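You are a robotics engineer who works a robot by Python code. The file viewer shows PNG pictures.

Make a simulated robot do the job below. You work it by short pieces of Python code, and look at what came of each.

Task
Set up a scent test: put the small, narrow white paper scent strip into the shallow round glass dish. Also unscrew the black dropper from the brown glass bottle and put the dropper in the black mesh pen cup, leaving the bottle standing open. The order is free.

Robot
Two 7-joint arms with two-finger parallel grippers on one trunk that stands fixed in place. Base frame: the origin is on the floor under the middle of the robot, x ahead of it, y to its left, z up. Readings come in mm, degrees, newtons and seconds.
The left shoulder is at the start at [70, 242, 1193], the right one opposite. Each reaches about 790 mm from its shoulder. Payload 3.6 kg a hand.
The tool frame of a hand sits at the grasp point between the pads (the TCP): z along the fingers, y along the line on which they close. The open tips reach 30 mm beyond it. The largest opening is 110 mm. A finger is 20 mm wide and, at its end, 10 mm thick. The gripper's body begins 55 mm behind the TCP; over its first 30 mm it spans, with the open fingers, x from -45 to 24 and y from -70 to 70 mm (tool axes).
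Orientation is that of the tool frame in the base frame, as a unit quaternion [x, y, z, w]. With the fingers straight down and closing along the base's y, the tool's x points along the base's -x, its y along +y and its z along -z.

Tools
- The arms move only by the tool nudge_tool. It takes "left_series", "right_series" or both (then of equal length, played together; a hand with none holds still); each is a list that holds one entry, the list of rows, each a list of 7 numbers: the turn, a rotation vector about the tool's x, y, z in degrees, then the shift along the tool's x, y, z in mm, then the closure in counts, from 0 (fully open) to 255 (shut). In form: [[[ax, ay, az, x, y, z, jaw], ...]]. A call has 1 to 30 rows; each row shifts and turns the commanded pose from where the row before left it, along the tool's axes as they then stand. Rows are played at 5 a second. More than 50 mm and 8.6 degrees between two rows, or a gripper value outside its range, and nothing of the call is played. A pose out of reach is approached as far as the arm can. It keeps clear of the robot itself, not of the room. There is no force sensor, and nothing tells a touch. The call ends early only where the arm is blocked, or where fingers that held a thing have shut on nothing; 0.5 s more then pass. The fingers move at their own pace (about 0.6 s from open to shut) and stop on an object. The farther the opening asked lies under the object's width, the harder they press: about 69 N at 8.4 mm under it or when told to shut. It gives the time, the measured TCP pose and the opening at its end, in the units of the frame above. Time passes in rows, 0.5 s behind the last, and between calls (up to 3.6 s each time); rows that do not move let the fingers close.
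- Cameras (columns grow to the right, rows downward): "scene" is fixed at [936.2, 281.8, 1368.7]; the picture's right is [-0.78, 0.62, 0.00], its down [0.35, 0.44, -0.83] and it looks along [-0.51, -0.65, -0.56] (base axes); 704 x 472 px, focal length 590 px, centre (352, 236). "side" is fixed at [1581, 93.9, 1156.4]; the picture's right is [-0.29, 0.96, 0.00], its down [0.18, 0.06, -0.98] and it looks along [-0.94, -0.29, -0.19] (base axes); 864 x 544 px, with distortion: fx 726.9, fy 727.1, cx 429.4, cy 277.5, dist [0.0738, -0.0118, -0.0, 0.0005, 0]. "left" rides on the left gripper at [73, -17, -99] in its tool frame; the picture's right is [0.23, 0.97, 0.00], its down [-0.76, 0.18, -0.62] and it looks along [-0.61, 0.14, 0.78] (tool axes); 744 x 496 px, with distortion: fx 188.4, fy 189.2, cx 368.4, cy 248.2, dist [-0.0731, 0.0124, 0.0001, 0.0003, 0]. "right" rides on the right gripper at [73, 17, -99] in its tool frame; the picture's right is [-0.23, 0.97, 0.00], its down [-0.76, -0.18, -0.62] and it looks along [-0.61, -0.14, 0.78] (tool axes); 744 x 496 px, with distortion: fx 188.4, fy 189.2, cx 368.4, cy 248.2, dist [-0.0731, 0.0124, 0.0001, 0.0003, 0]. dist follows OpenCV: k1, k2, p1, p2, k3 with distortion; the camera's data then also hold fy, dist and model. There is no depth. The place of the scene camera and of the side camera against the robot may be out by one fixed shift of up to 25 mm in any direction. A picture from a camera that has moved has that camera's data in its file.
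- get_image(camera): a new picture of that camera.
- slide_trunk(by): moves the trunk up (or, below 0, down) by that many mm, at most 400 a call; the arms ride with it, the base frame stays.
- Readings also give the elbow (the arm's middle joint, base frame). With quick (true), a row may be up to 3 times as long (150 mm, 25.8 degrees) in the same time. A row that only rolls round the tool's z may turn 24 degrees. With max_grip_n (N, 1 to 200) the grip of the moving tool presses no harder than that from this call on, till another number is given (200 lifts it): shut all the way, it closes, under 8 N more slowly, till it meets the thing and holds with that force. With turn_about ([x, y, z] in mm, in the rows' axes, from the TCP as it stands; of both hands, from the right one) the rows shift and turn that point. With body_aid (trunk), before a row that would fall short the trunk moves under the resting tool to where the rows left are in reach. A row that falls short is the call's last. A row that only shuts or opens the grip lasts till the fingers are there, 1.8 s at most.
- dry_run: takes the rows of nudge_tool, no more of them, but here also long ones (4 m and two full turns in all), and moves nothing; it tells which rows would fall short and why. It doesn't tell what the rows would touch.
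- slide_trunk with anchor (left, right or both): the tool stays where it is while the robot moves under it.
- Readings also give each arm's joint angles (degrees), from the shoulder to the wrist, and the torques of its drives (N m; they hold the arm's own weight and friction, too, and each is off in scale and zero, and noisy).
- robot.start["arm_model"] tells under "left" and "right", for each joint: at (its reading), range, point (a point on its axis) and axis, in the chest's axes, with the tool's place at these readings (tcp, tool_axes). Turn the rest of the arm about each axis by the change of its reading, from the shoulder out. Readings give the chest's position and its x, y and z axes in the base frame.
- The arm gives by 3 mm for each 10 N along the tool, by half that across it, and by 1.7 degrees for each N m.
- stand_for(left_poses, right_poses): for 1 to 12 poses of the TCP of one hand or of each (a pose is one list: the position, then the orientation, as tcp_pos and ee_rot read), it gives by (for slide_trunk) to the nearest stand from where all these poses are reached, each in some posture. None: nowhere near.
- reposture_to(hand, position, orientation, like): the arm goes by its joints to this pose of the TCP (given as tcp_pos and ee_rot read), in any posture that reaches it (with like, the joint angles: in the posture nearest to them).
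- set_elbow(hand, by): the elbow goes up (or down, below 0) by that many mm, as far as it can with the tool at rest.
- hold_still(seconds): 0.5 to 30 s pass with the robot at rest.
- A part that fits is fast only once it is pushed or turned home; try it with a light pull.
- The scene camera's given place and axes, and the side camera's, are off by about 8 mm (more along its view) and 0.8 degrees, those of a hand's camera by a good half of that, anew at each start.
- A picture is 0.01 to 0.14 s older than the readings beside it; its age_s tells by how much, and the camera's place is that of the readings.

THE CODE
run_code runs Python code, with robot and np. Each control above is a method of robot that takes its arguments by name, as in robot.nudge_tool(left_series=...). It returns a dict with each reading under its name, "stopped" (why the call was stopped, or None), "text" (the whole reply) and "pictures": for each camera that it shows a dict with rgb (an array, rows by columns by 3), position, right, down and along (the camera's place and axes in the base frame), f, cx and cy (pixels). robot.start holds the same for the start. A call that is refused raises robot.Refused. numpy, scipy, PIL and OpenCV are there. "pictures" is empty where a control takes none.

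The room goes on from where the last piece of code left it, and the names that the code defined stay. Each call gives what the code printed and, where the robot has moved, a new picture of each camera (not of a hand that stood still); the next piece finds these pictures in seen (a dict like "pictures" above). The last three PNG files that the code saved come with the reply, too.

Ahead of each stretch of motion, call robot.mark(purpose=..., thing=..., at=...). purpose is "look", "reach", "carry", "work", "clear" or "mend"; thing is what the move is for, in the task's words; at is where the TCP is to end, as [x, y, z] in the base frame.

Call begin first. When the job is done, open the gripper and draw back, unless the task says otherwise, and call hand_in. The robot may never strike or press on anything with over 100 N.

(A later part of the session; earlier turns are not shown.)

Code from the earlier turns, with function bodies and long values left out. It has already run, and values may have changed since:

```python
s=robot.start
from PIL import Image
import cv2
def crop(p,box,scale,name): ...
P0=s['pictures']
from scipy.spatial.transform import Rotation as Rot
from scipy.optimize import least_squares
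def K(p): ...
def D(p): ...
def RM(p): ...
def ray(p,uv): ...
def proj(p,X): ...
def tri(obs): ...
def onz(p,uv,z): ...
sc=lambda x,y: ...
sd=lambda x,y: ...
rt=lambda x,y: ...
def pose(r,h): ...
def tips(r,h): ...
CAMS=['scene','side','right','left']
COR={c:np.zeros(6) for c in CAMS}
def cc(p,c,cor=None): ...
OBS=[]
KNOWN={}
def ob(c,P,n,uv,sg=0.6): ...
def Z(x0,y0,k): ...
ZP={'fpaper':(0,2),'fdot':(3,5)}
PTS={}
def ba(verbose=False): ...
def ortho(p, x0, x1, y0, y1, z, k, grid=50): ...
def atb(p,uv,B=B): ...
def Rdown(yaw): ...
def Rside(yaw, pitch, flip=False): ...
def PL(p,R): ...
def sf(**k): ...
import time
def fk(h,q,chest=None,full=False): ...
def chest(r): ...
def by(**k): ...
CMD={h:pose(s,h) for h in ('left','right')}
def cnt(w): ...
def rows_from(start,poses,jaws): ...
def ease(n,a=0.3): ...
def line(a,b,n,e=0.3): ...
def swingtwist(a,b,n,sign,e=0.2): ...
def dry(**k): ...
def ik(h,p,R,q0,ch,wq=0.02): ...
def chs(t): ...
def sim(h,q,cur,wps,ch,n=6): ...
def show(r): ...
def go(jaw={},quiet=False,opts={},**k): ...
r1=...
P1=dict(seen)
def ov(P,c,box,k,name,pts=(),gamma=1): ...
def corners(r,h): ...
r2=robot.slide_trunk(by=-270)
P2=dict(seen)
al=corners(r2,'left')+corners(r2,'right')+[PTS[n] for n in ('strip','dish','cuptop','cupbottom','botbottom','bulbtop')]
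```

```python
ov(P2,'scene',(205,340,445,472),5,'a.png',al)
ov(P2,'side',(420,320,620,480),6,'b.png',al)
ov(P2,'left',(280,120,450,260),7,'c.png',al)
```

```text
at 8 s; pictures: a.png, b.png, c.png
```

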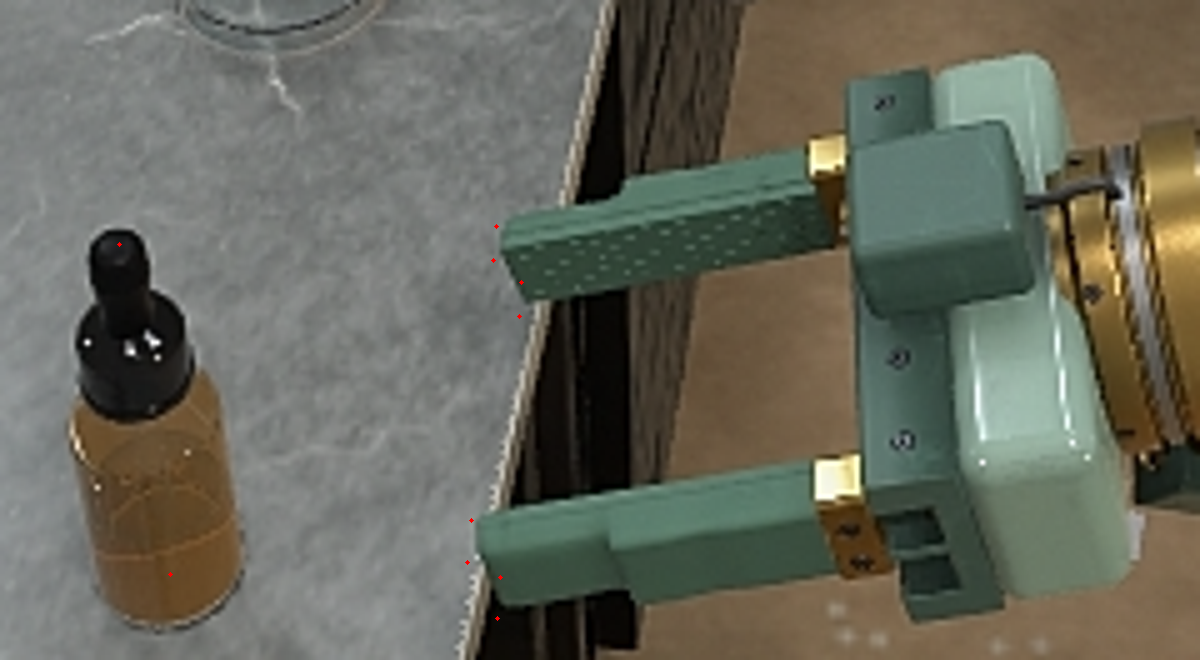

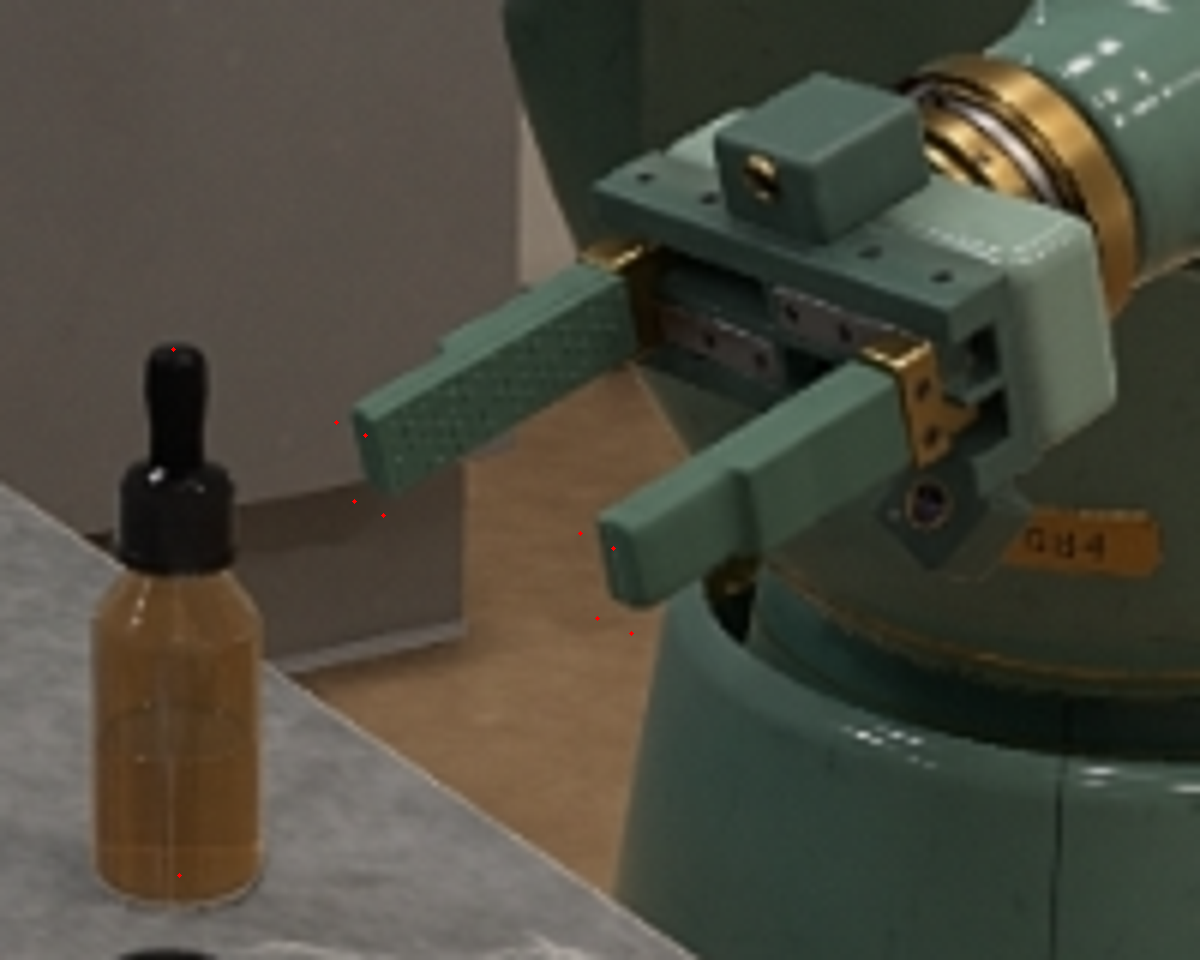

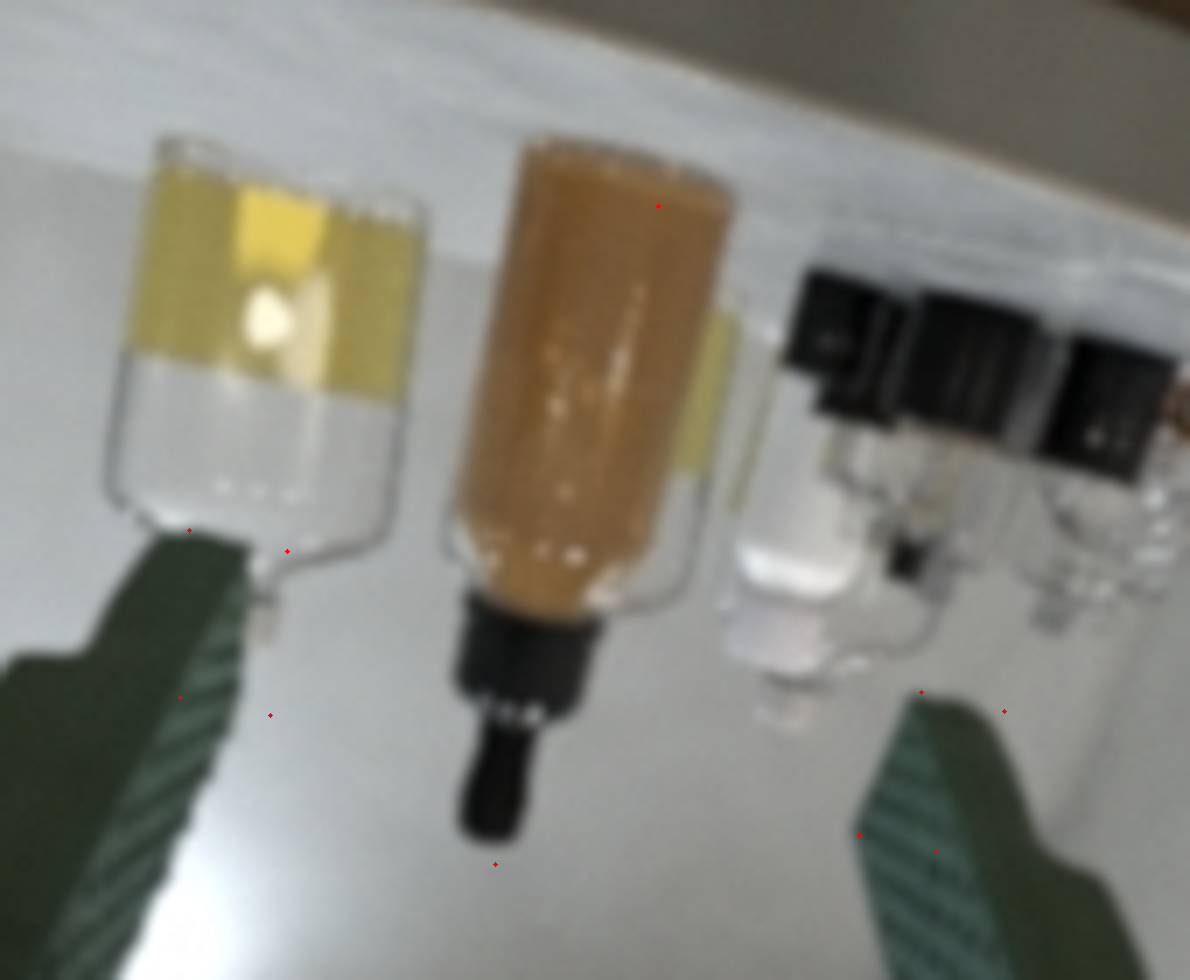

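```python
ST={0:(s,P0),1:(r1,P1),2:(r2,P2)}
O2=[]  # (state, cam, feature, uv, sigma)
def o2(st,c,z,items,sg=0.35):
    for n,uv in items: O2.append((st,c,n,np.array(z(*uv),float),sg))
def scr(h,side,l): return [(('scr',h,side,i),uv) for i,uv in enumerate(l) if uv]
def tp(h,sy,sx): return ('tip',h,sy,sx)
o2(2,'scene',Z(215,170,6),scr('right',-1,[(294,273),(385,279),(603,292),(695,297)]))
o2(2,'side',Z(280,250,6),scr('right',-1,[(446,266),(521,257),None,(777,230)]))
o2(2,'side',Z(280,250,6),[(tp('right',-1,-1),(540,602)),(tp('right',1,1),(622,570)),(tp('right',1,-1),(650,586))],.6)
o2(2,'scene',Z(215,170,6),[(tp('right',-1,-1),(460,576)),(tp('right',1,-1),(588,584))],.6)
o2(2,'scene',Z(205,340,5),scr('left',-1,[(884,102),None,(899,357),(903,440)]))
o2(2,'scene',Z(205,340,5),[(tp('left',-1,-1),(500,250)),(tp('left',-1,1),(526,302)),(tp('left',1,-1),(477,518))],.6)
o2(2,'side',Z(420,320,6),scr('left',-1,[(645,178),(709,199),(871,252),(942,276)]))
o2(2,'side',Z(420,320,6),[(tp('left',-1,-1),(377,425)),(tp('left',-1,1),(395,494))],.6)
o2(1,'scene',Z(220,0,4),scr('right',-1,[(96,42),(168,44),(348,50),(424,52)])+scr('left',-1,[None,None,(707,725),(710,780)]))
o2(1,'scene',Z(220,0,4),[(tp('left',-1,-1),(290,743)),(tp('left',-1,1),(316,810))],.6)
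o2(1,'side',Z(320,50,4),scr('right',-1,[(115,226),(171,227),None,(350,231)]))
o2(0,'side',Z(350,60,4),scr('right',-1,[(136,236),(180,235),(290,234),(335,234)])+scr('left',-1,[(919,286),(973,285),(1105,282),(1161,282)]))
o2(0,'scene',Z(370,0,4),scr('left',-1,[(925,259),None,(1191,336),(1277,361)]))
o2(0,'right',Z(220,180,4),scr('right',1,[(52,640),(257,622),(894,545),(1193,498)]),1)
o2(0,'left',Z(180,170,4),scr('left',1,[(133,457),(430,507),(1064,597),(1266,620)]),1)
o2(2,'right',Z(315,170,9),[(tp('right',-1,1),(300,446)),(tp('right',-1,-1),(361,622)),(tp('right',1,1),(674,364))],.5)
o2(0,'right',Z(220,180,4),[(tp('right',-1,1),(316,202)),(tp('right',-1,-1),(357,272)),(tp('right',1,1),(906,77)),(tp('right',1,-1),(903,160))],.7)
o2(2,'left',Z(280,120,7),[(tp('left',-1,1),(250,547)),(tp('left',1,1),(912,696)),(tp('left',1,-1),(855,828))],.7)
SN=['s0','s1','s2','s3']
o2(2,'right',Z(315,170,9),zip(SN,[(341,176),(438,155),(519,463),(434,482)]))
o2(2,'scene',Z(215,170,6),zip(SN,[(476,771),(522,773),(491,887),(444,883)]))
o2(2,'side',Z(280,250,6),zip(SN,[(516,865),(557,861),(620,915),(578,921)]),.6)
o2(1,'right',Z(280,100,6),zip(SN,[(489,264),(521,257),(546,375),(516,381)]))
o2(0,'right',rt,zip(SN,[(423,121),(437,98),(521,140),(506,163)]),.5)
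o2(2,'scene',Z(205,340,5),[('bulb',(119,258))],.6);o2(2,'side',Z(420,320,6),[('bulb',(176,372))],.6);o2(2,'left',Z(280,120,7),[('bulb',(492,808))],.6);o2(1,'right',Z(280,100,6),[('bulb',(616,1005))],.6)
o2(1,'right',Z(280,100,6),[('dish',(475,525))],.6)
for o in OBS:
    if o[2] not in KNOWN and o[2] not in('strip','bulbtop'): O2.append((0,o[0],o[2],o[3],o[4]))
for n in SN: PTS[n]=PTS['strip'].copy()
PTS['bulb']=PTS['bulbtop']-[0,0,5]
G=np.array([20,25,45,-62,9,0.5,29.,0,0]) # screw x,y1,y2,z ; tip half width, dw, tip z, pixel offset(hand), (side)
def ba2(verbose=False):
    global G
    names=sorted({o[2] for o in O2 if isinstance(o[2],str)}); sts=sorted(ST)
    x0=np.concatenate([COR[c] for c in CAMS]+[G]+[PTS[n] for n in names]+[np.zeros(12*len(sts))])
    nG=len(G);k0=24+nG+3*len(names)
    def un(x): return {c:x[6*i:6*i+6] for i,c in enumerate(CAMS)},x[24:24+nG],{n:x[24+nG+3*i:27+nG+3*i] for i,n in enumerate(names)},{(st,h):x[k0+12*i+6*j:k0+12*i+6*j+6] for i,st in enumerate(sts) for j,h in enumerate(('left','right'))}
    groups={}
    for i,o in enumerate(O2): groups.setdefault(o[:2],[]).append(i)
    PS={(st,h):(pose(ST[st][0],h)[0],pose(ST[st][0],h)[1].as_matrix()) for st in sts for h in('left','right')}
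    def f(x):
        cor,g,pts,dp=un(x);r=[None]*len(O2)
        dR={k:cv2.Rodrigues(np.radians(v[:3]))[0] for k,v in dp.items()}
        def X(st,n):
            if isinstance(n,str): return pts[n]
            if n[0]=='scr': t=[n[2]*g[0],[-g[2],-g[1],g[1],g[2]][n[3]],g[3]]
            else: t=[n[3]*g[4],n[2]*(ST[st][0][n[1]+'_width']/2+g[5]),g[6]]
            p,R=PS[st,n[1]];return p+dp[st,n[1]][3:]+dR[st,n[1]]@R@t
        for (st,c),ii in groups.items():
            W=np.array([X(st,O2[i][2]) for i in ii])
            if c in('left','right'):
                p=PS[st,c][0];W=(W-p-dp[st,c][3:])@dR[st,c]+p
            uv=np.atleast_2d(proj(cc(ST[st][1][c],c,cor),W))
            for k,i in enumerate(ii): r[i]=(uv[k]-O2[i][3])/O2[i][4]
        for c in CAMS: r.append(cor[c]/(np.array([.6,.6,.6,12,12,15]) if c in('scene','side') else np.array([.4,.4,.4,3,3,4])))
        for v in dp.values(): r.append(v/[.12,.12,.12,.4,.4,.4])
        r.append([(g[6]-29.7)/.7,g[7],g[8]])
        for n in names:
            if n in ZP: r.append([(pts[n][2]-ZP[n][0])/ZP[n][1]])
        r.append([(pts[n][2]-pts['s0'][2])/.1 for n in SN[1:]])
        return np.concatenate(r)
    res=least_squares(f,x0,loss='soft_l1',f_scale=2,x_scale='jac',max_nfev=25)
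    cor,G,pts,dp=un(res.x);COR.update(cor);PTS.update(pts)
    sc_,sg,sp,_=un(np.sqrt(np.diag(np.linalg.pinv(res.jac.T@res.jac))))
    for c in CAMS: print(c,COR[c],'+-',sc_[c])
    print('G',G,sg)
    for n in names:
        if n[:2] not in('ph','h1','h2'): print(n,PTS[n],'+-',sp[n])
    for k,v in dp.items(): print(k,v)
    r=f(res.x)[:2*len(O2)].reshape(-1,2);print('rms',np.sqrt((r**2).mean()))
    for o,e in zip(O2,r):
        if np.abs(e).max()>2 or verbose: print('  res',o[:3],e*o[4])
t0=time.time();ba2();print(time.time()-t0)
```

```text
scene [-0.02 -0.1  -0.22 -7.52  9.47 -1.21] +- [0.08 0.1  0.07 1.31 0.93 0.91]
side [ 0.31  0.07  0.2  -8.91  5.26 -5.19] +- [0.1  0.1  0.06 1.94 1.95 1.53]
right [-0.1  -0.55  0.11 -0.51 -3.73  2.54] +- [0.13 0.12 0.13 0.3  0.42 0.58]
left [ 0.03  0.7  -0.33  2.82  2.43  1.2 ] +- [0.15 0.13 0.14 0.29 0.45 0.58]
G [ 22.91  25.1   45.83 -64.97   9.25   0.91  29.44  -0.     0.  ] [0.29 0.12 0.13 0.54 0.2  0.22 0.45 1.   1.  ]
botbottom [ 786.   -133.4   760.69] +- [1.35 1.21 1.46]
bulb [ 784.48 -135.05  866.86] +- [0.7  0.64 0.68]
cupbottom [ 601.1  -400.38  761.47] +- [1.65 1.56 1.55]
cuptop [ 601.22 -400.25  851.63] +- [1.71 1.61 1.43]
dish [ 664.26 -282.75  773.86] +- [1.14 1.06 1.29]
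fdot [ 247.   -411.65    3.27] +- [2.26 2.47 3.7 ]
fpaper [ 182.87 -382.01    0.13] +- [2.12 2.21 1.9 ]
s0 [ 579.03 -327.68  760.35] +- [0.58 0.54 0.6 ]
s1 [ 570.46 -319.19  760.36] +- [0.57 0.53 0.61]
s2 [ 601.04 -288.1   760.34] +- [0.59 0.57 0.61]
s3 [ 609.63 -296.4   760.36] +- [0.6  0.57 0.61]
(0, 'left') [-0.06  0.19  0.03  0.04  0.75 -0.72]
(0, 'right') [ 0.24  0.14  0.01  0.   -0.32 -0.35]
(1, 'left') [ 0.11  0.03 -0.03 -0.01 -0.21  0.17]
(1, 'right') [0.1  0.09 0.   0.02 0.08 0.27]
(2, 'left') [ 0.07 -0.01  0.05 -0.27  0.08 -0.04]
(2, 'right') [-0.11 -0.14 -0.02  0.19 -0.21  0.6 ]
rms 0.8420427065915523
  res (1, 'scene', ('scr', 'left', -1, 3)) [0.75 0.1 ]
  res (2, 'right', ('tip', 'right', -1, 1)) [-1.85  1.57]
  res (2, 'right', ('tip', 'right', -1, -1)) [-1.79  1.23]
  res (2, 'right', ('tip', 'right', 1, 1)) [-2.27  2.04]
  res (0, 'right', ('tip', 'right', 1, 1)) [ 0.69 -1.47]
  res (2, 'left', ('tip', 'left', -1, 1)) [2.76 1.38]
2.6749556064605713
at 8 s; pictures: none, as the robot has not moved
```

```python
SC=np.mean([PTS[n] for n in SN],0);u=(PTS['s2']+PTS['s3']-PTS['s0']-PTS['s1']);u/=np.linalg.norm(u);yaw=np.degrees(np.arctan2(u[1],u[0]));print(SC,yaw)
def draw(im,pts,x1,y1,k,col=(255,0,0)):
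    cv2.polylines(im,[np.array([[(y1-p[1])*k,(x1-p[0])*k] for p in pts]).astype(np.int32)],True,col,1)
ims=[]
for c in ('right','scene'):
    im=ortho(cc(P2[c],c),520,700,-450,-240,852,3,50)
    for off,col in ((0,(255,0,0)),(6,(0,255,0))):
        draw(im,[SC+off*u+Rdown(yaw).apply([x,y,0]) for x,y in((24,58),(24,-58),(-24,-58),(-24,58))],700,-240,3,col)
    ims.append(im)
Image.fromarray(np.hstack(ims)).save('a.png')
p,R=pose(r2,'right')
box=[p+R.apply([x,y,z]) for x in(-24,24) for y in(-58,58) for z in(-56,)]
ov(P2,'side',(280,250,430,430),6,'b.png',box+corners(r2,'right'))
ims=[]
for PP,c in ((P1,'right'),(P2,'right'),(P2,'scene')):
    im=ortho(cc(PP[c],c),620,710,-328,-238,774,5,0)
    cv2.circle(im,(int((-238+282.7)*5),int((710-664.3)*5)),150,(255,0,0));ims.append(im)
Image.fromarray(np.hstack(ims)).save('c.png')
```

```text
[ 590.04 -307.84  760.35] 45.55091083873606
at 8 s; pictures: a.png, b.png, c.png
```

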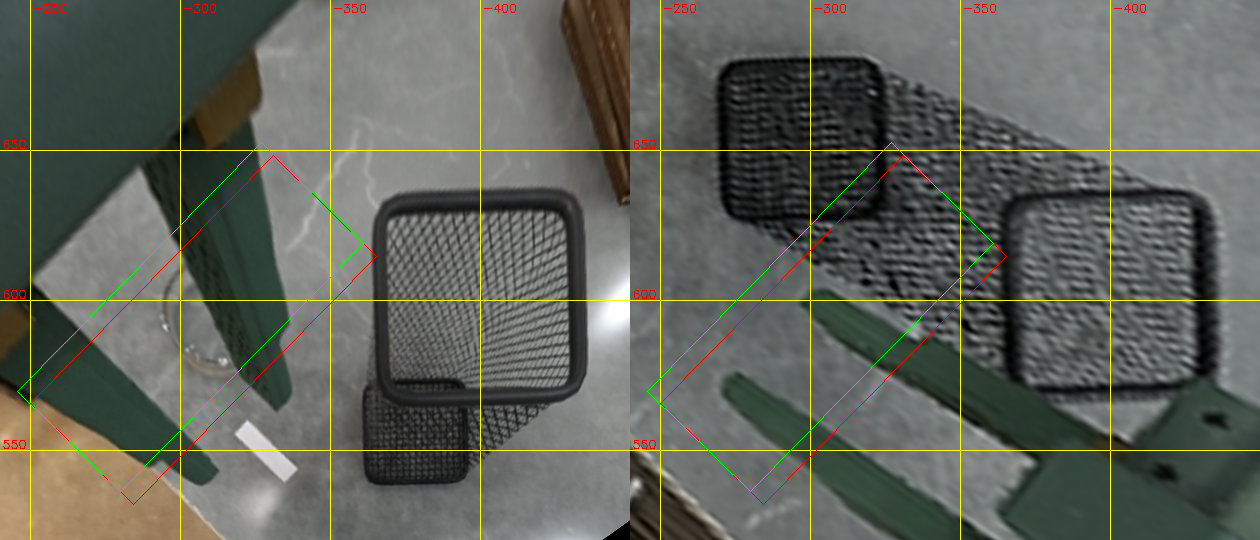

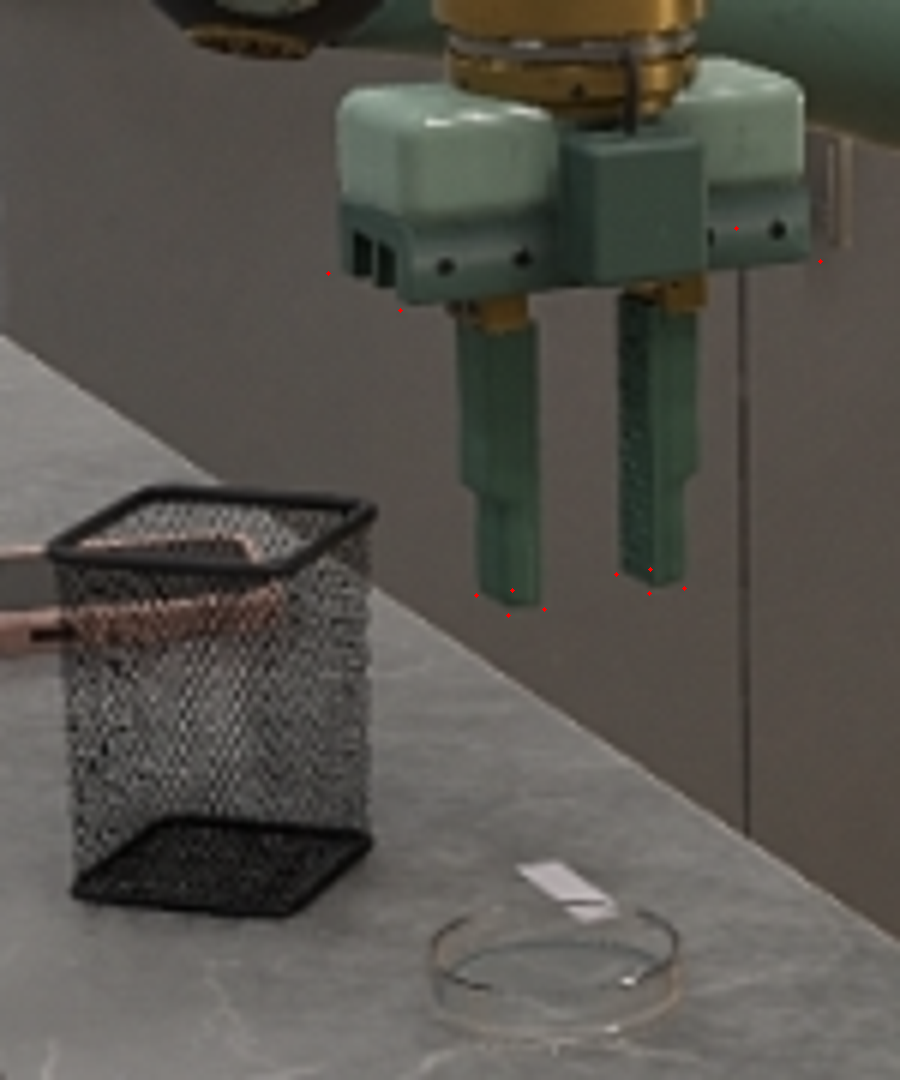

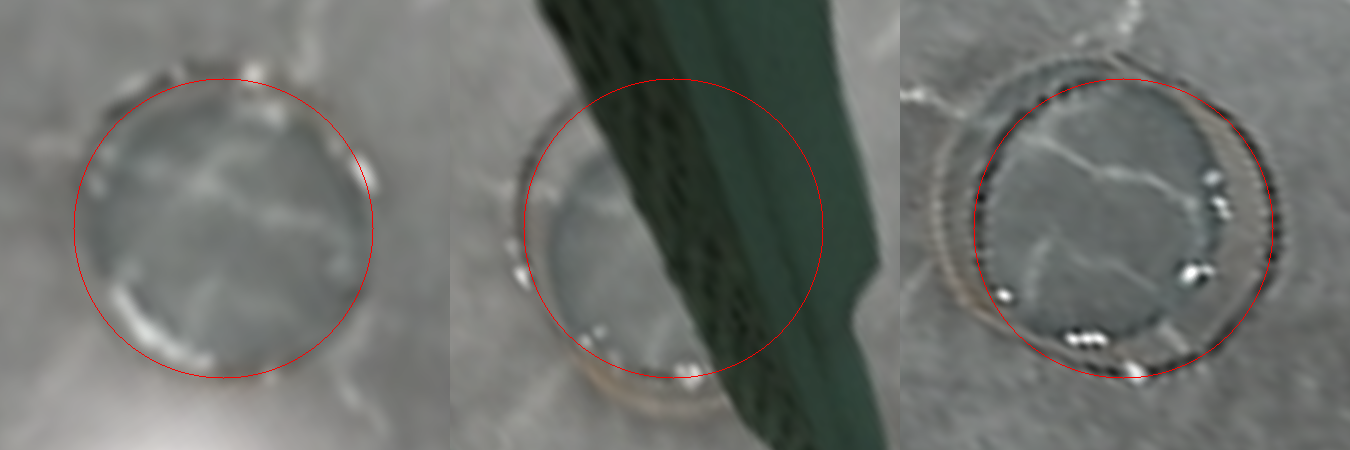

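```python
from math import comb
def bez(a,ctrl,b,n,e=0.3):
    C=np.array([a[0]]+list(ctrl)+[b[0]],float);m=len(C)-1
    tt=np.linspace(0,1,400);Pp=sum(comb(m,i)*(tt**i*(1-tt)**(m-i))[:,None]*C[i] for i in range(m+1))
    L=np.r_[0,np.cumsum(np.linalg.norm(np.diff(Pp,axis=0),axis=1))];L/=L[-1]
    rv=(a[1].inv()*b[1]).as_rotvec()
    return [(np.array([np.interp(t,L,Pp[:,k]) for k in range(3)]),a[1]*Rot.from_rotvec(rv*t)) for t in ease(n,e)]
GS=SC+6.5*u+[0,1.0,0];RS=Rdown(yaw)
tgt=np.array([GS[0],GS[1],794.])
pr=bez(CMD['right'],[tgt+[0,0,45],tgt+[0,0,25]],(tgt,RS),9)
d=dry(right=pr)
if 'every row' in d['text']:
    robot.mark(purpose='reach',thing='white paper scent strip',at=[float(GS[0]),float(GS[1]),789])
    r3=go(right=pr,jaw={'right':cnt(24)})
```

```text
every row is in reach
t 10.6 stopped None
left [701.  -65.3 828.7] err [-0.27  1.28  0.23] [-0.01  0.05 -0.13] w 69.6 
   q [75.9, 6.9, -46.2, 102.9, 35.2, -67.1, 43.5] tau [13.76, -0.75, 4.75, 4.85, -0.38, 0.52, -0.13] elb [430.7, 255.2, 724.1]
right [ 594.4 -303.5  795.6] err [-0.19 -1.3   1.6 ] [ 0.11  0.04 -0.12] w 24.0 
   q [125.8, 57.5, -88.2, 103.1, 137.5, -120.4, 41.8] tau [13.58, -1.75, 6.62, -0.67, 0.04, -0.01, -0.05] elb [376.5, -489.9, 944.2]
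chest [167.4, -0.5, 924.5] [0.8859, 0.0001, -0.4639] [-39.0, 725.0]
right joints allow a turn about the tool's z of [150.0, -240.0]
at 11 s; pictures: scene, right, side
```

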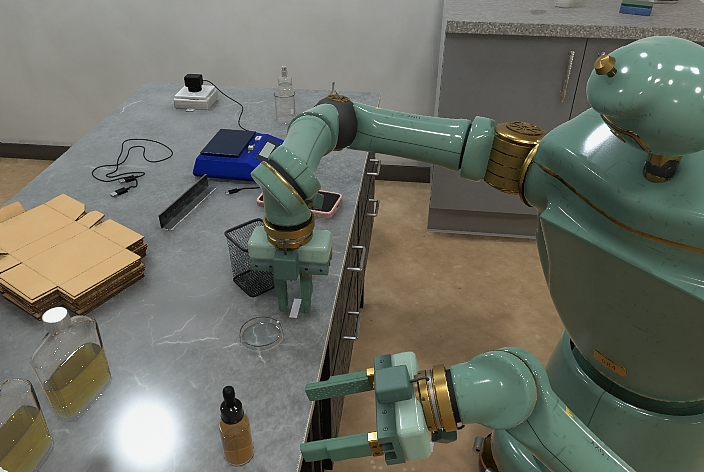

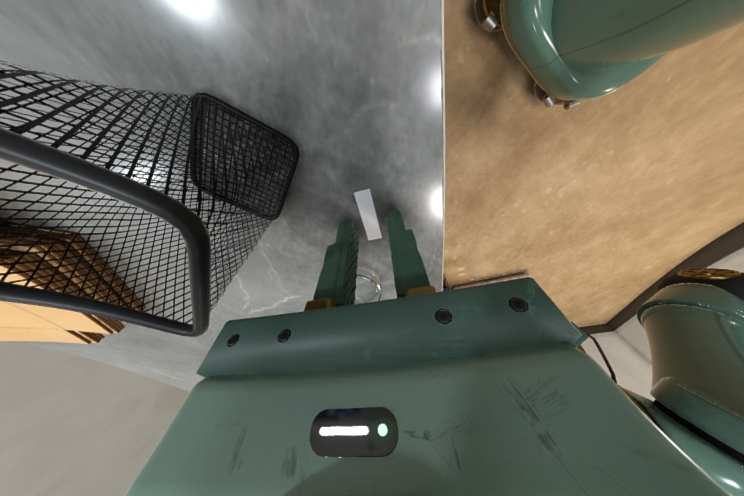

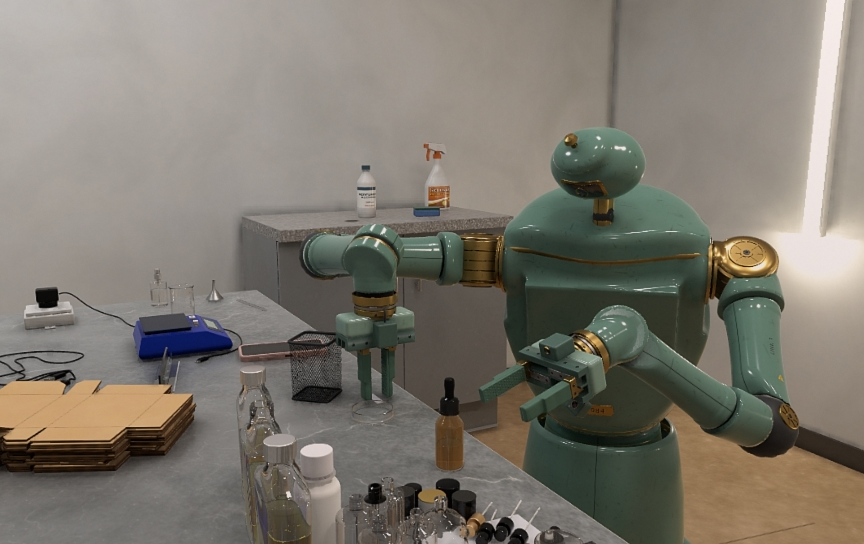

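```python
P3=dict(seen)
al=corners(r3,'right')+[PTS[n] for n in SN]
ov(P3,'scene',(215,210,345,355),7,'a.png',al)
ov(P3,'side',(280,290,430,430),7,'b.png',al)
ov(P3,'right',(320,175,440,305),8,'c.png',al)
```

```text
at 11 s; pictures: a.png, b.png, c.png
```

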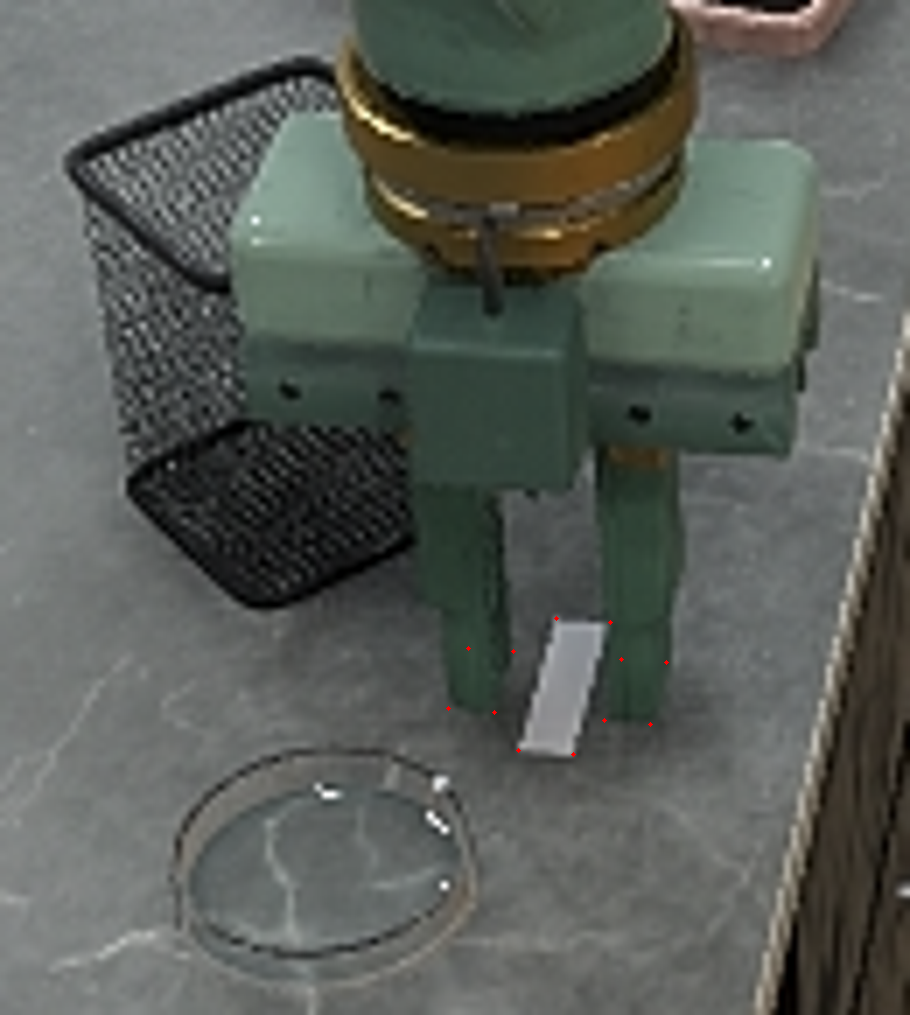

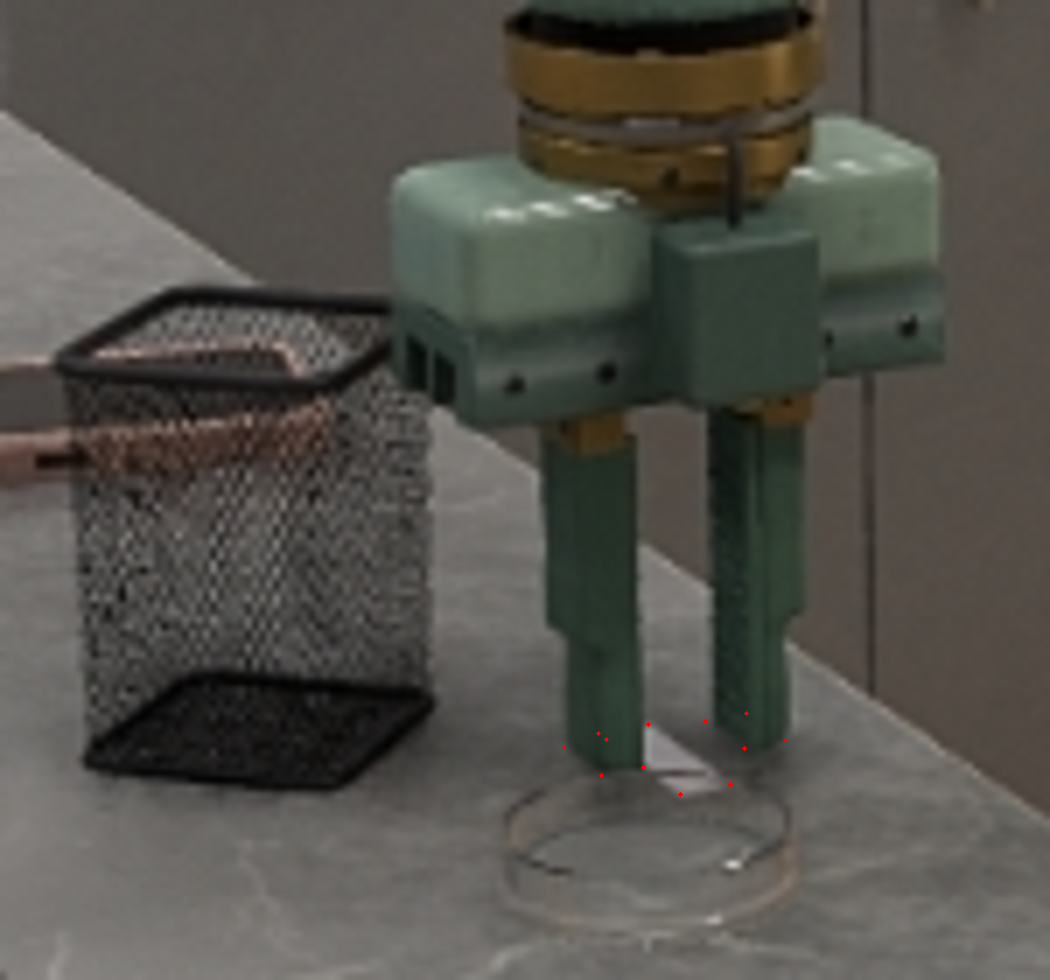

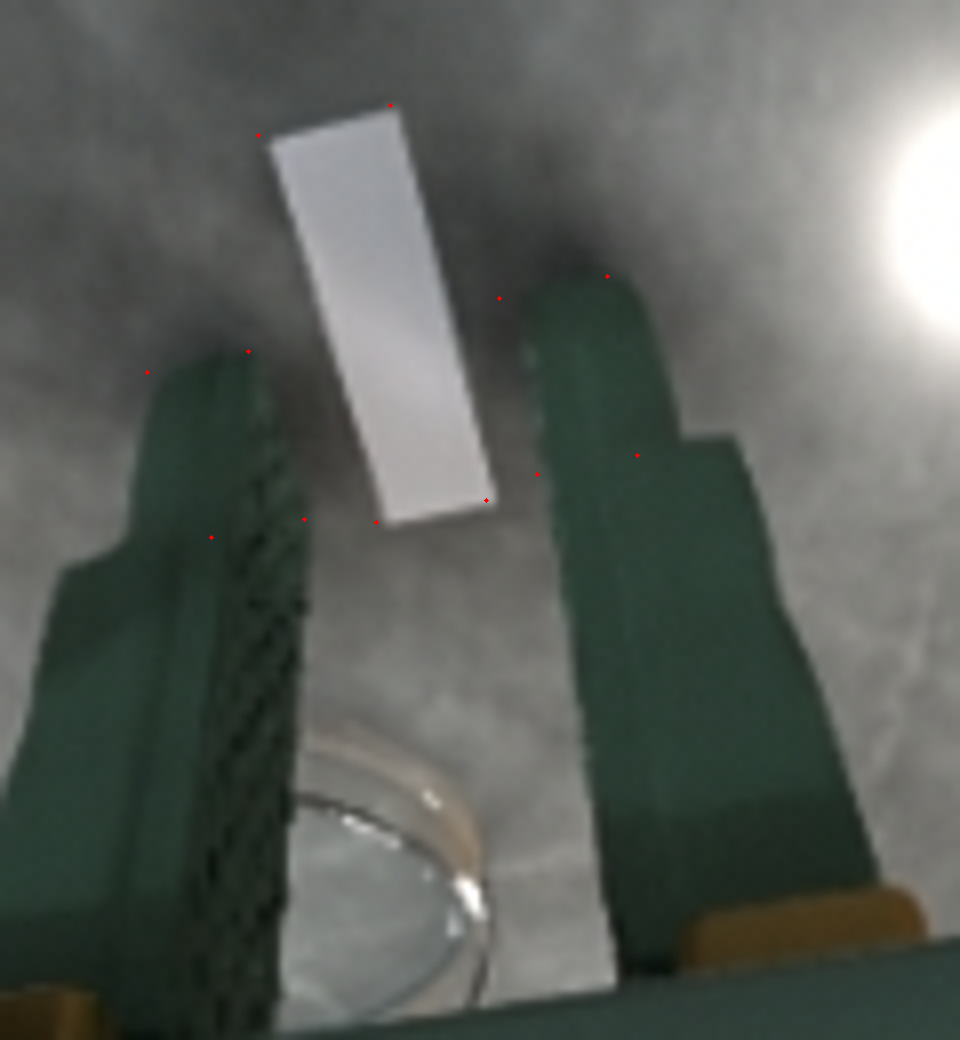

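```python
tgt=np.array([GS[0],GS[1],787.3])
r4=go(right=line(CMD['right'],(tgt,RS),3))
```

```text
t 11.4 stopped None
left [700.6 -65.3 829. ] err [-0.67  1.28  0.53] [-0.04 -0.04 -0.11] w 69.6 
   q [75.8, 6.9, -46.2, 102.9, 35.2, -67.0, 43.5] tau [13.42, -0.53, 4.36, 4.26, -0.44, 0.55, -0.22] elb [430.7, 255.2, 724.1]
right [ 594.9 -303.7  790.1] err [ 0.31 -1.5   2.8 ] [ 0.15 -0.06 -0.01] w 23.9 
   q [125.0, 57.6, -88.0, 103.3, 136.5, -119.7, 41.3] tau [10.31, -2.38, 4.64, -0.3, 0.3, 0.35, 0.05] elb [372.5, -486.7, 942.1]
chest [166.1, -1.3, 924.8] [0.8862, -0.0001, -0.4632] [-39.0, 725.0]
right joints allow a turn about the tool's z of [150.0, -240.0]
at 11 s; pictures: scene, right, side
```

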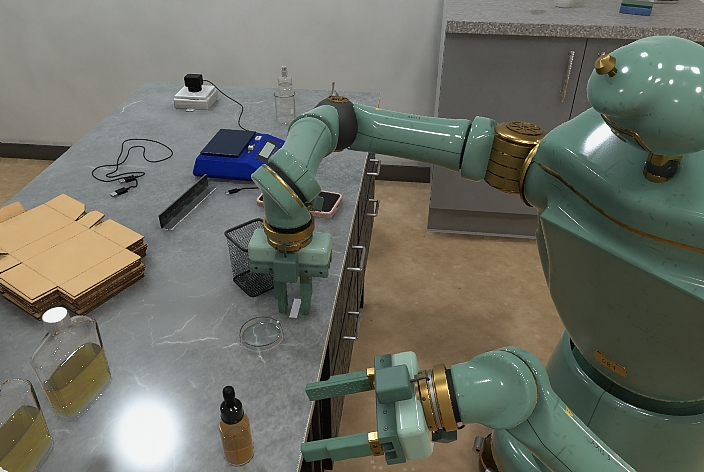

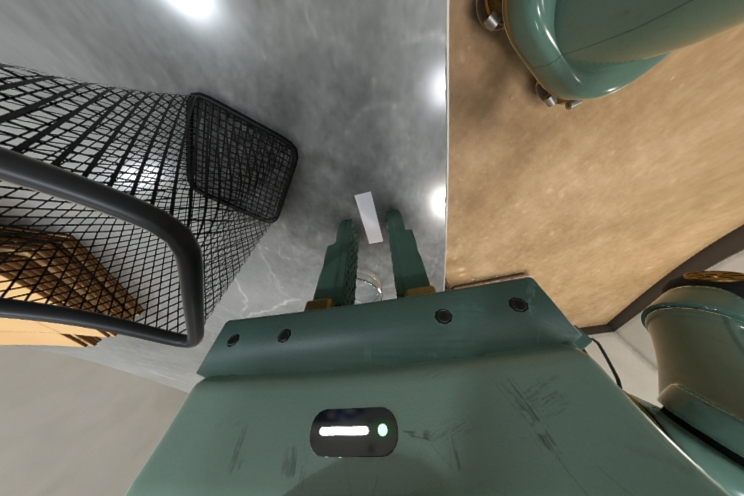

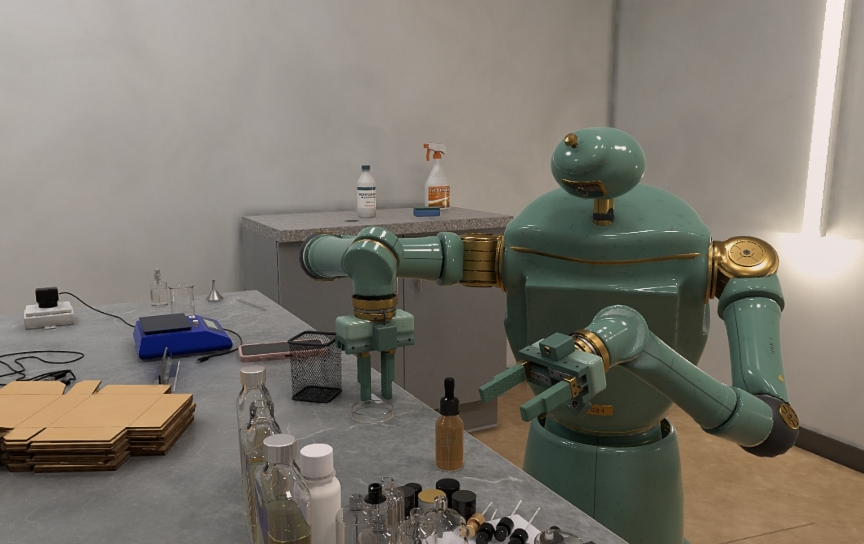

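```python
r5=go(right=[CMD['right']],jaw={'right':[255]},opts=dict(max_grip_n=12))
P5={c:robot.get_image(camera=c)['pictures'][c] for c in ('right','scene')}
ov(P5,'right',(320,175,440,305),8,'c.png')
```

```text
t 12.6 stopped None
left [699.8 -65.4 829.8] err [-1.47  1.18  1.33] [-0.02 -0.04  0.04] w 69.6 
   q [75.8, 6.9, -46.2, 102.9, 35.2, -67.0, 43.5] tau [13.85, -0.97, 4.46, 4.63, -0.4, 0.43, -0.15] elb [430.7, 255.2, 724.1]
right [ 593.8 -302.6  789.8] err [-0.79 -0.4   2.5 ] [ 0.11  0.04 -0.01] w 12.5 
   q [125.1, 57.5, -88.1, 103.2, 136.7, -119.9, 41.4] tau [11.09, -1.21, 5.13, -0.89, -0.44, 0.1, -0.05] elb [373.7, -490.8, 944.8]
chest [165.8, -1.2, 924.7] [0.8863, 0.0, -0.4631] [-39.0, 725.0]
right joints allow a turn about the tool's z of [150.0, -240.0]
at 13 s; pictures: scene, right, side, c.png
```

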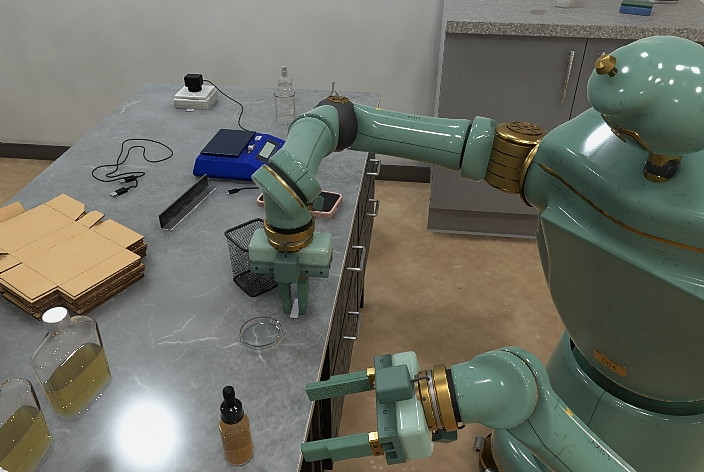

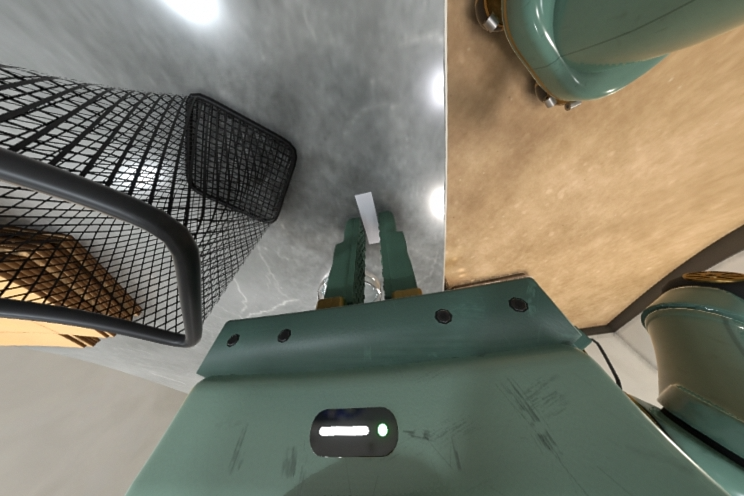

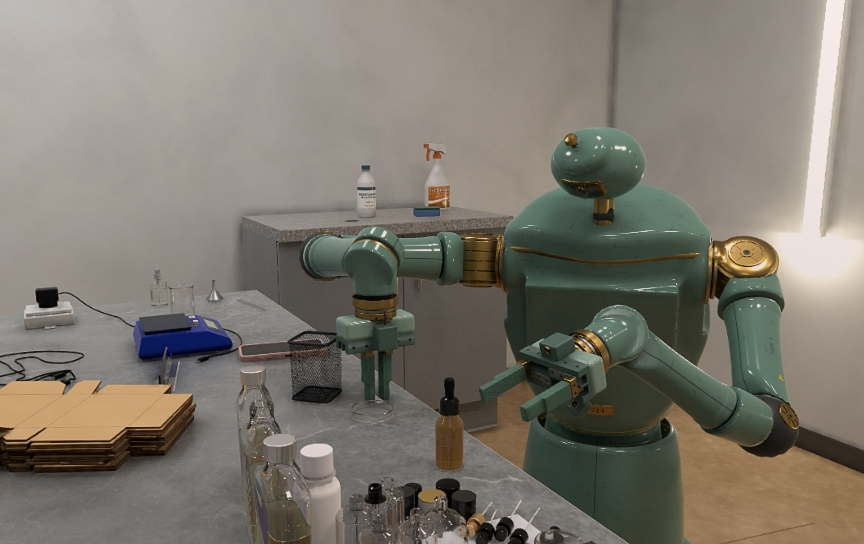

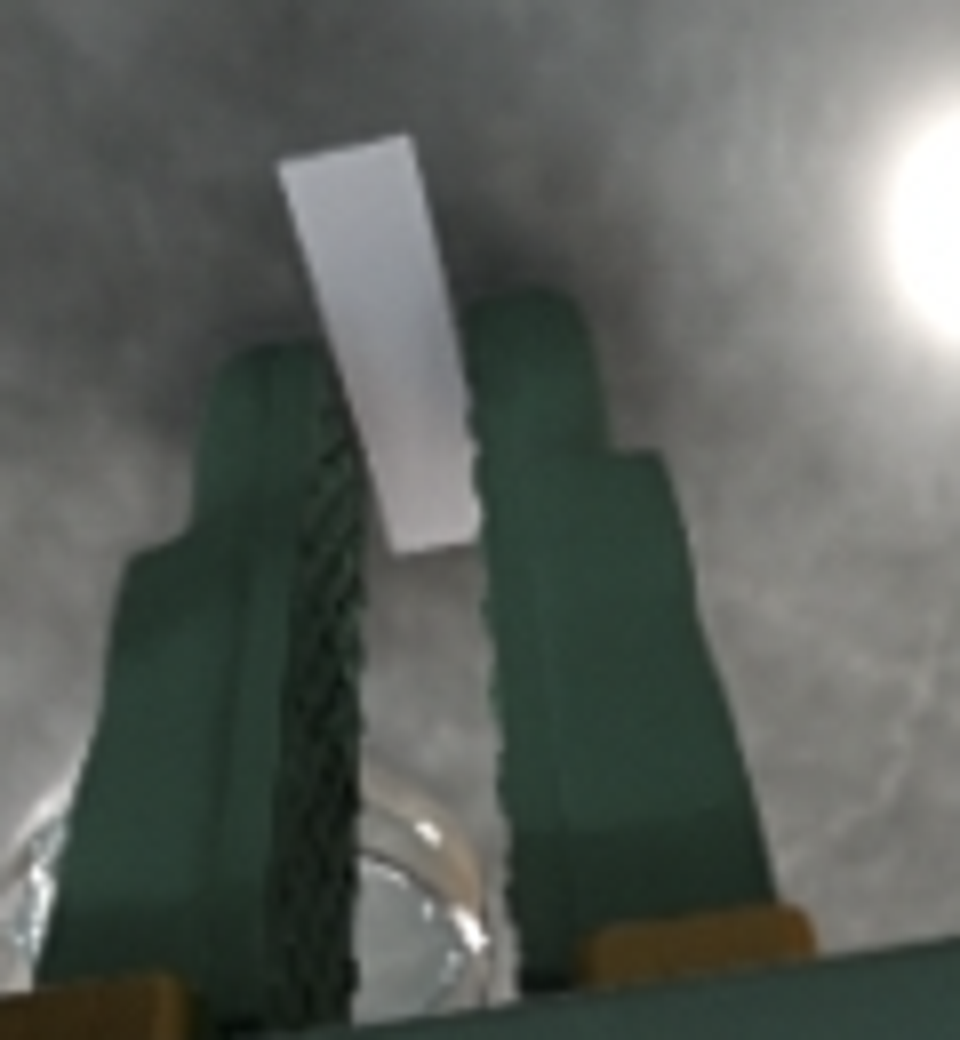

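```python
DISH=np.array([665.3,-282.6,0]);DT=DISH+4.5*u+[0,0.8,0]
tgt=np.array([DT[0],DT[1],813.])
p0=CMD['right'][0]
pr=bez(CMD['right'],[p0+[0,2,42],tgt+[-20,-6,16]],(tgt,RS),11)
d=dry(right=pr)
if 'every row' in d['text']:
    robot.mark(purpose='carry',thing='white paper scent strip',at=[float(DT[0]),float(DT[1]),794])
    r6=go(right=pr)
    P6={c:robot.get_image(camera=c)['pictures'][c] for c in ('right','scene','side')}
    ring=[DISH+[30*np.cos(a),30*np.sin(a),775] for a in np.linspace(0,2*np.pi,17)]
    ov(P6,'right',(310,165,440,295),8,'c.png',ring);ov(P6,'scene',(220,280,320,360),8,'a.png',ring);ov(P6,'side',(330,360,420,435),8,'b.png',ring)
```

```text
every row is in reach
t 15.3 stopped None
left [700.9 -64.5 828.3] err [-0.37  2.08 -0.17] [-0.01  0.05 -0.13] w 69.6 
   q [75.9, 6.9, -46.2, 102.9, 35.2, -67.1, 43.5] tau [13.71, -0.39, 4.6, 4.6, -0.41, 0.49, -0.15] elb [430.7, 255.2, 724.1]
right [ 666.9 -278.9  811.8] err [-1.55 -0.31 -1.2 ] [-0.15  0.06 -0.01] w 12.6 
   q [126.3, 43.4, -87.4, 81.7, 138.0, -123.5, 36.3] tau [15.99, -1.49, 6.49, -0.33, -0.02, 0.07, 0.01] elb [426.7, -435.0, 953.7]
chest [166.6, -1.4, 924.5] [0.8859, 0.0001, -0.4639] [-39.0, 725.0]
right joints allow a turn about the tool's z of [160.0, -230.0]
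at 15 s; pictures: scene, right, side, c.png, a.png, b.png
```

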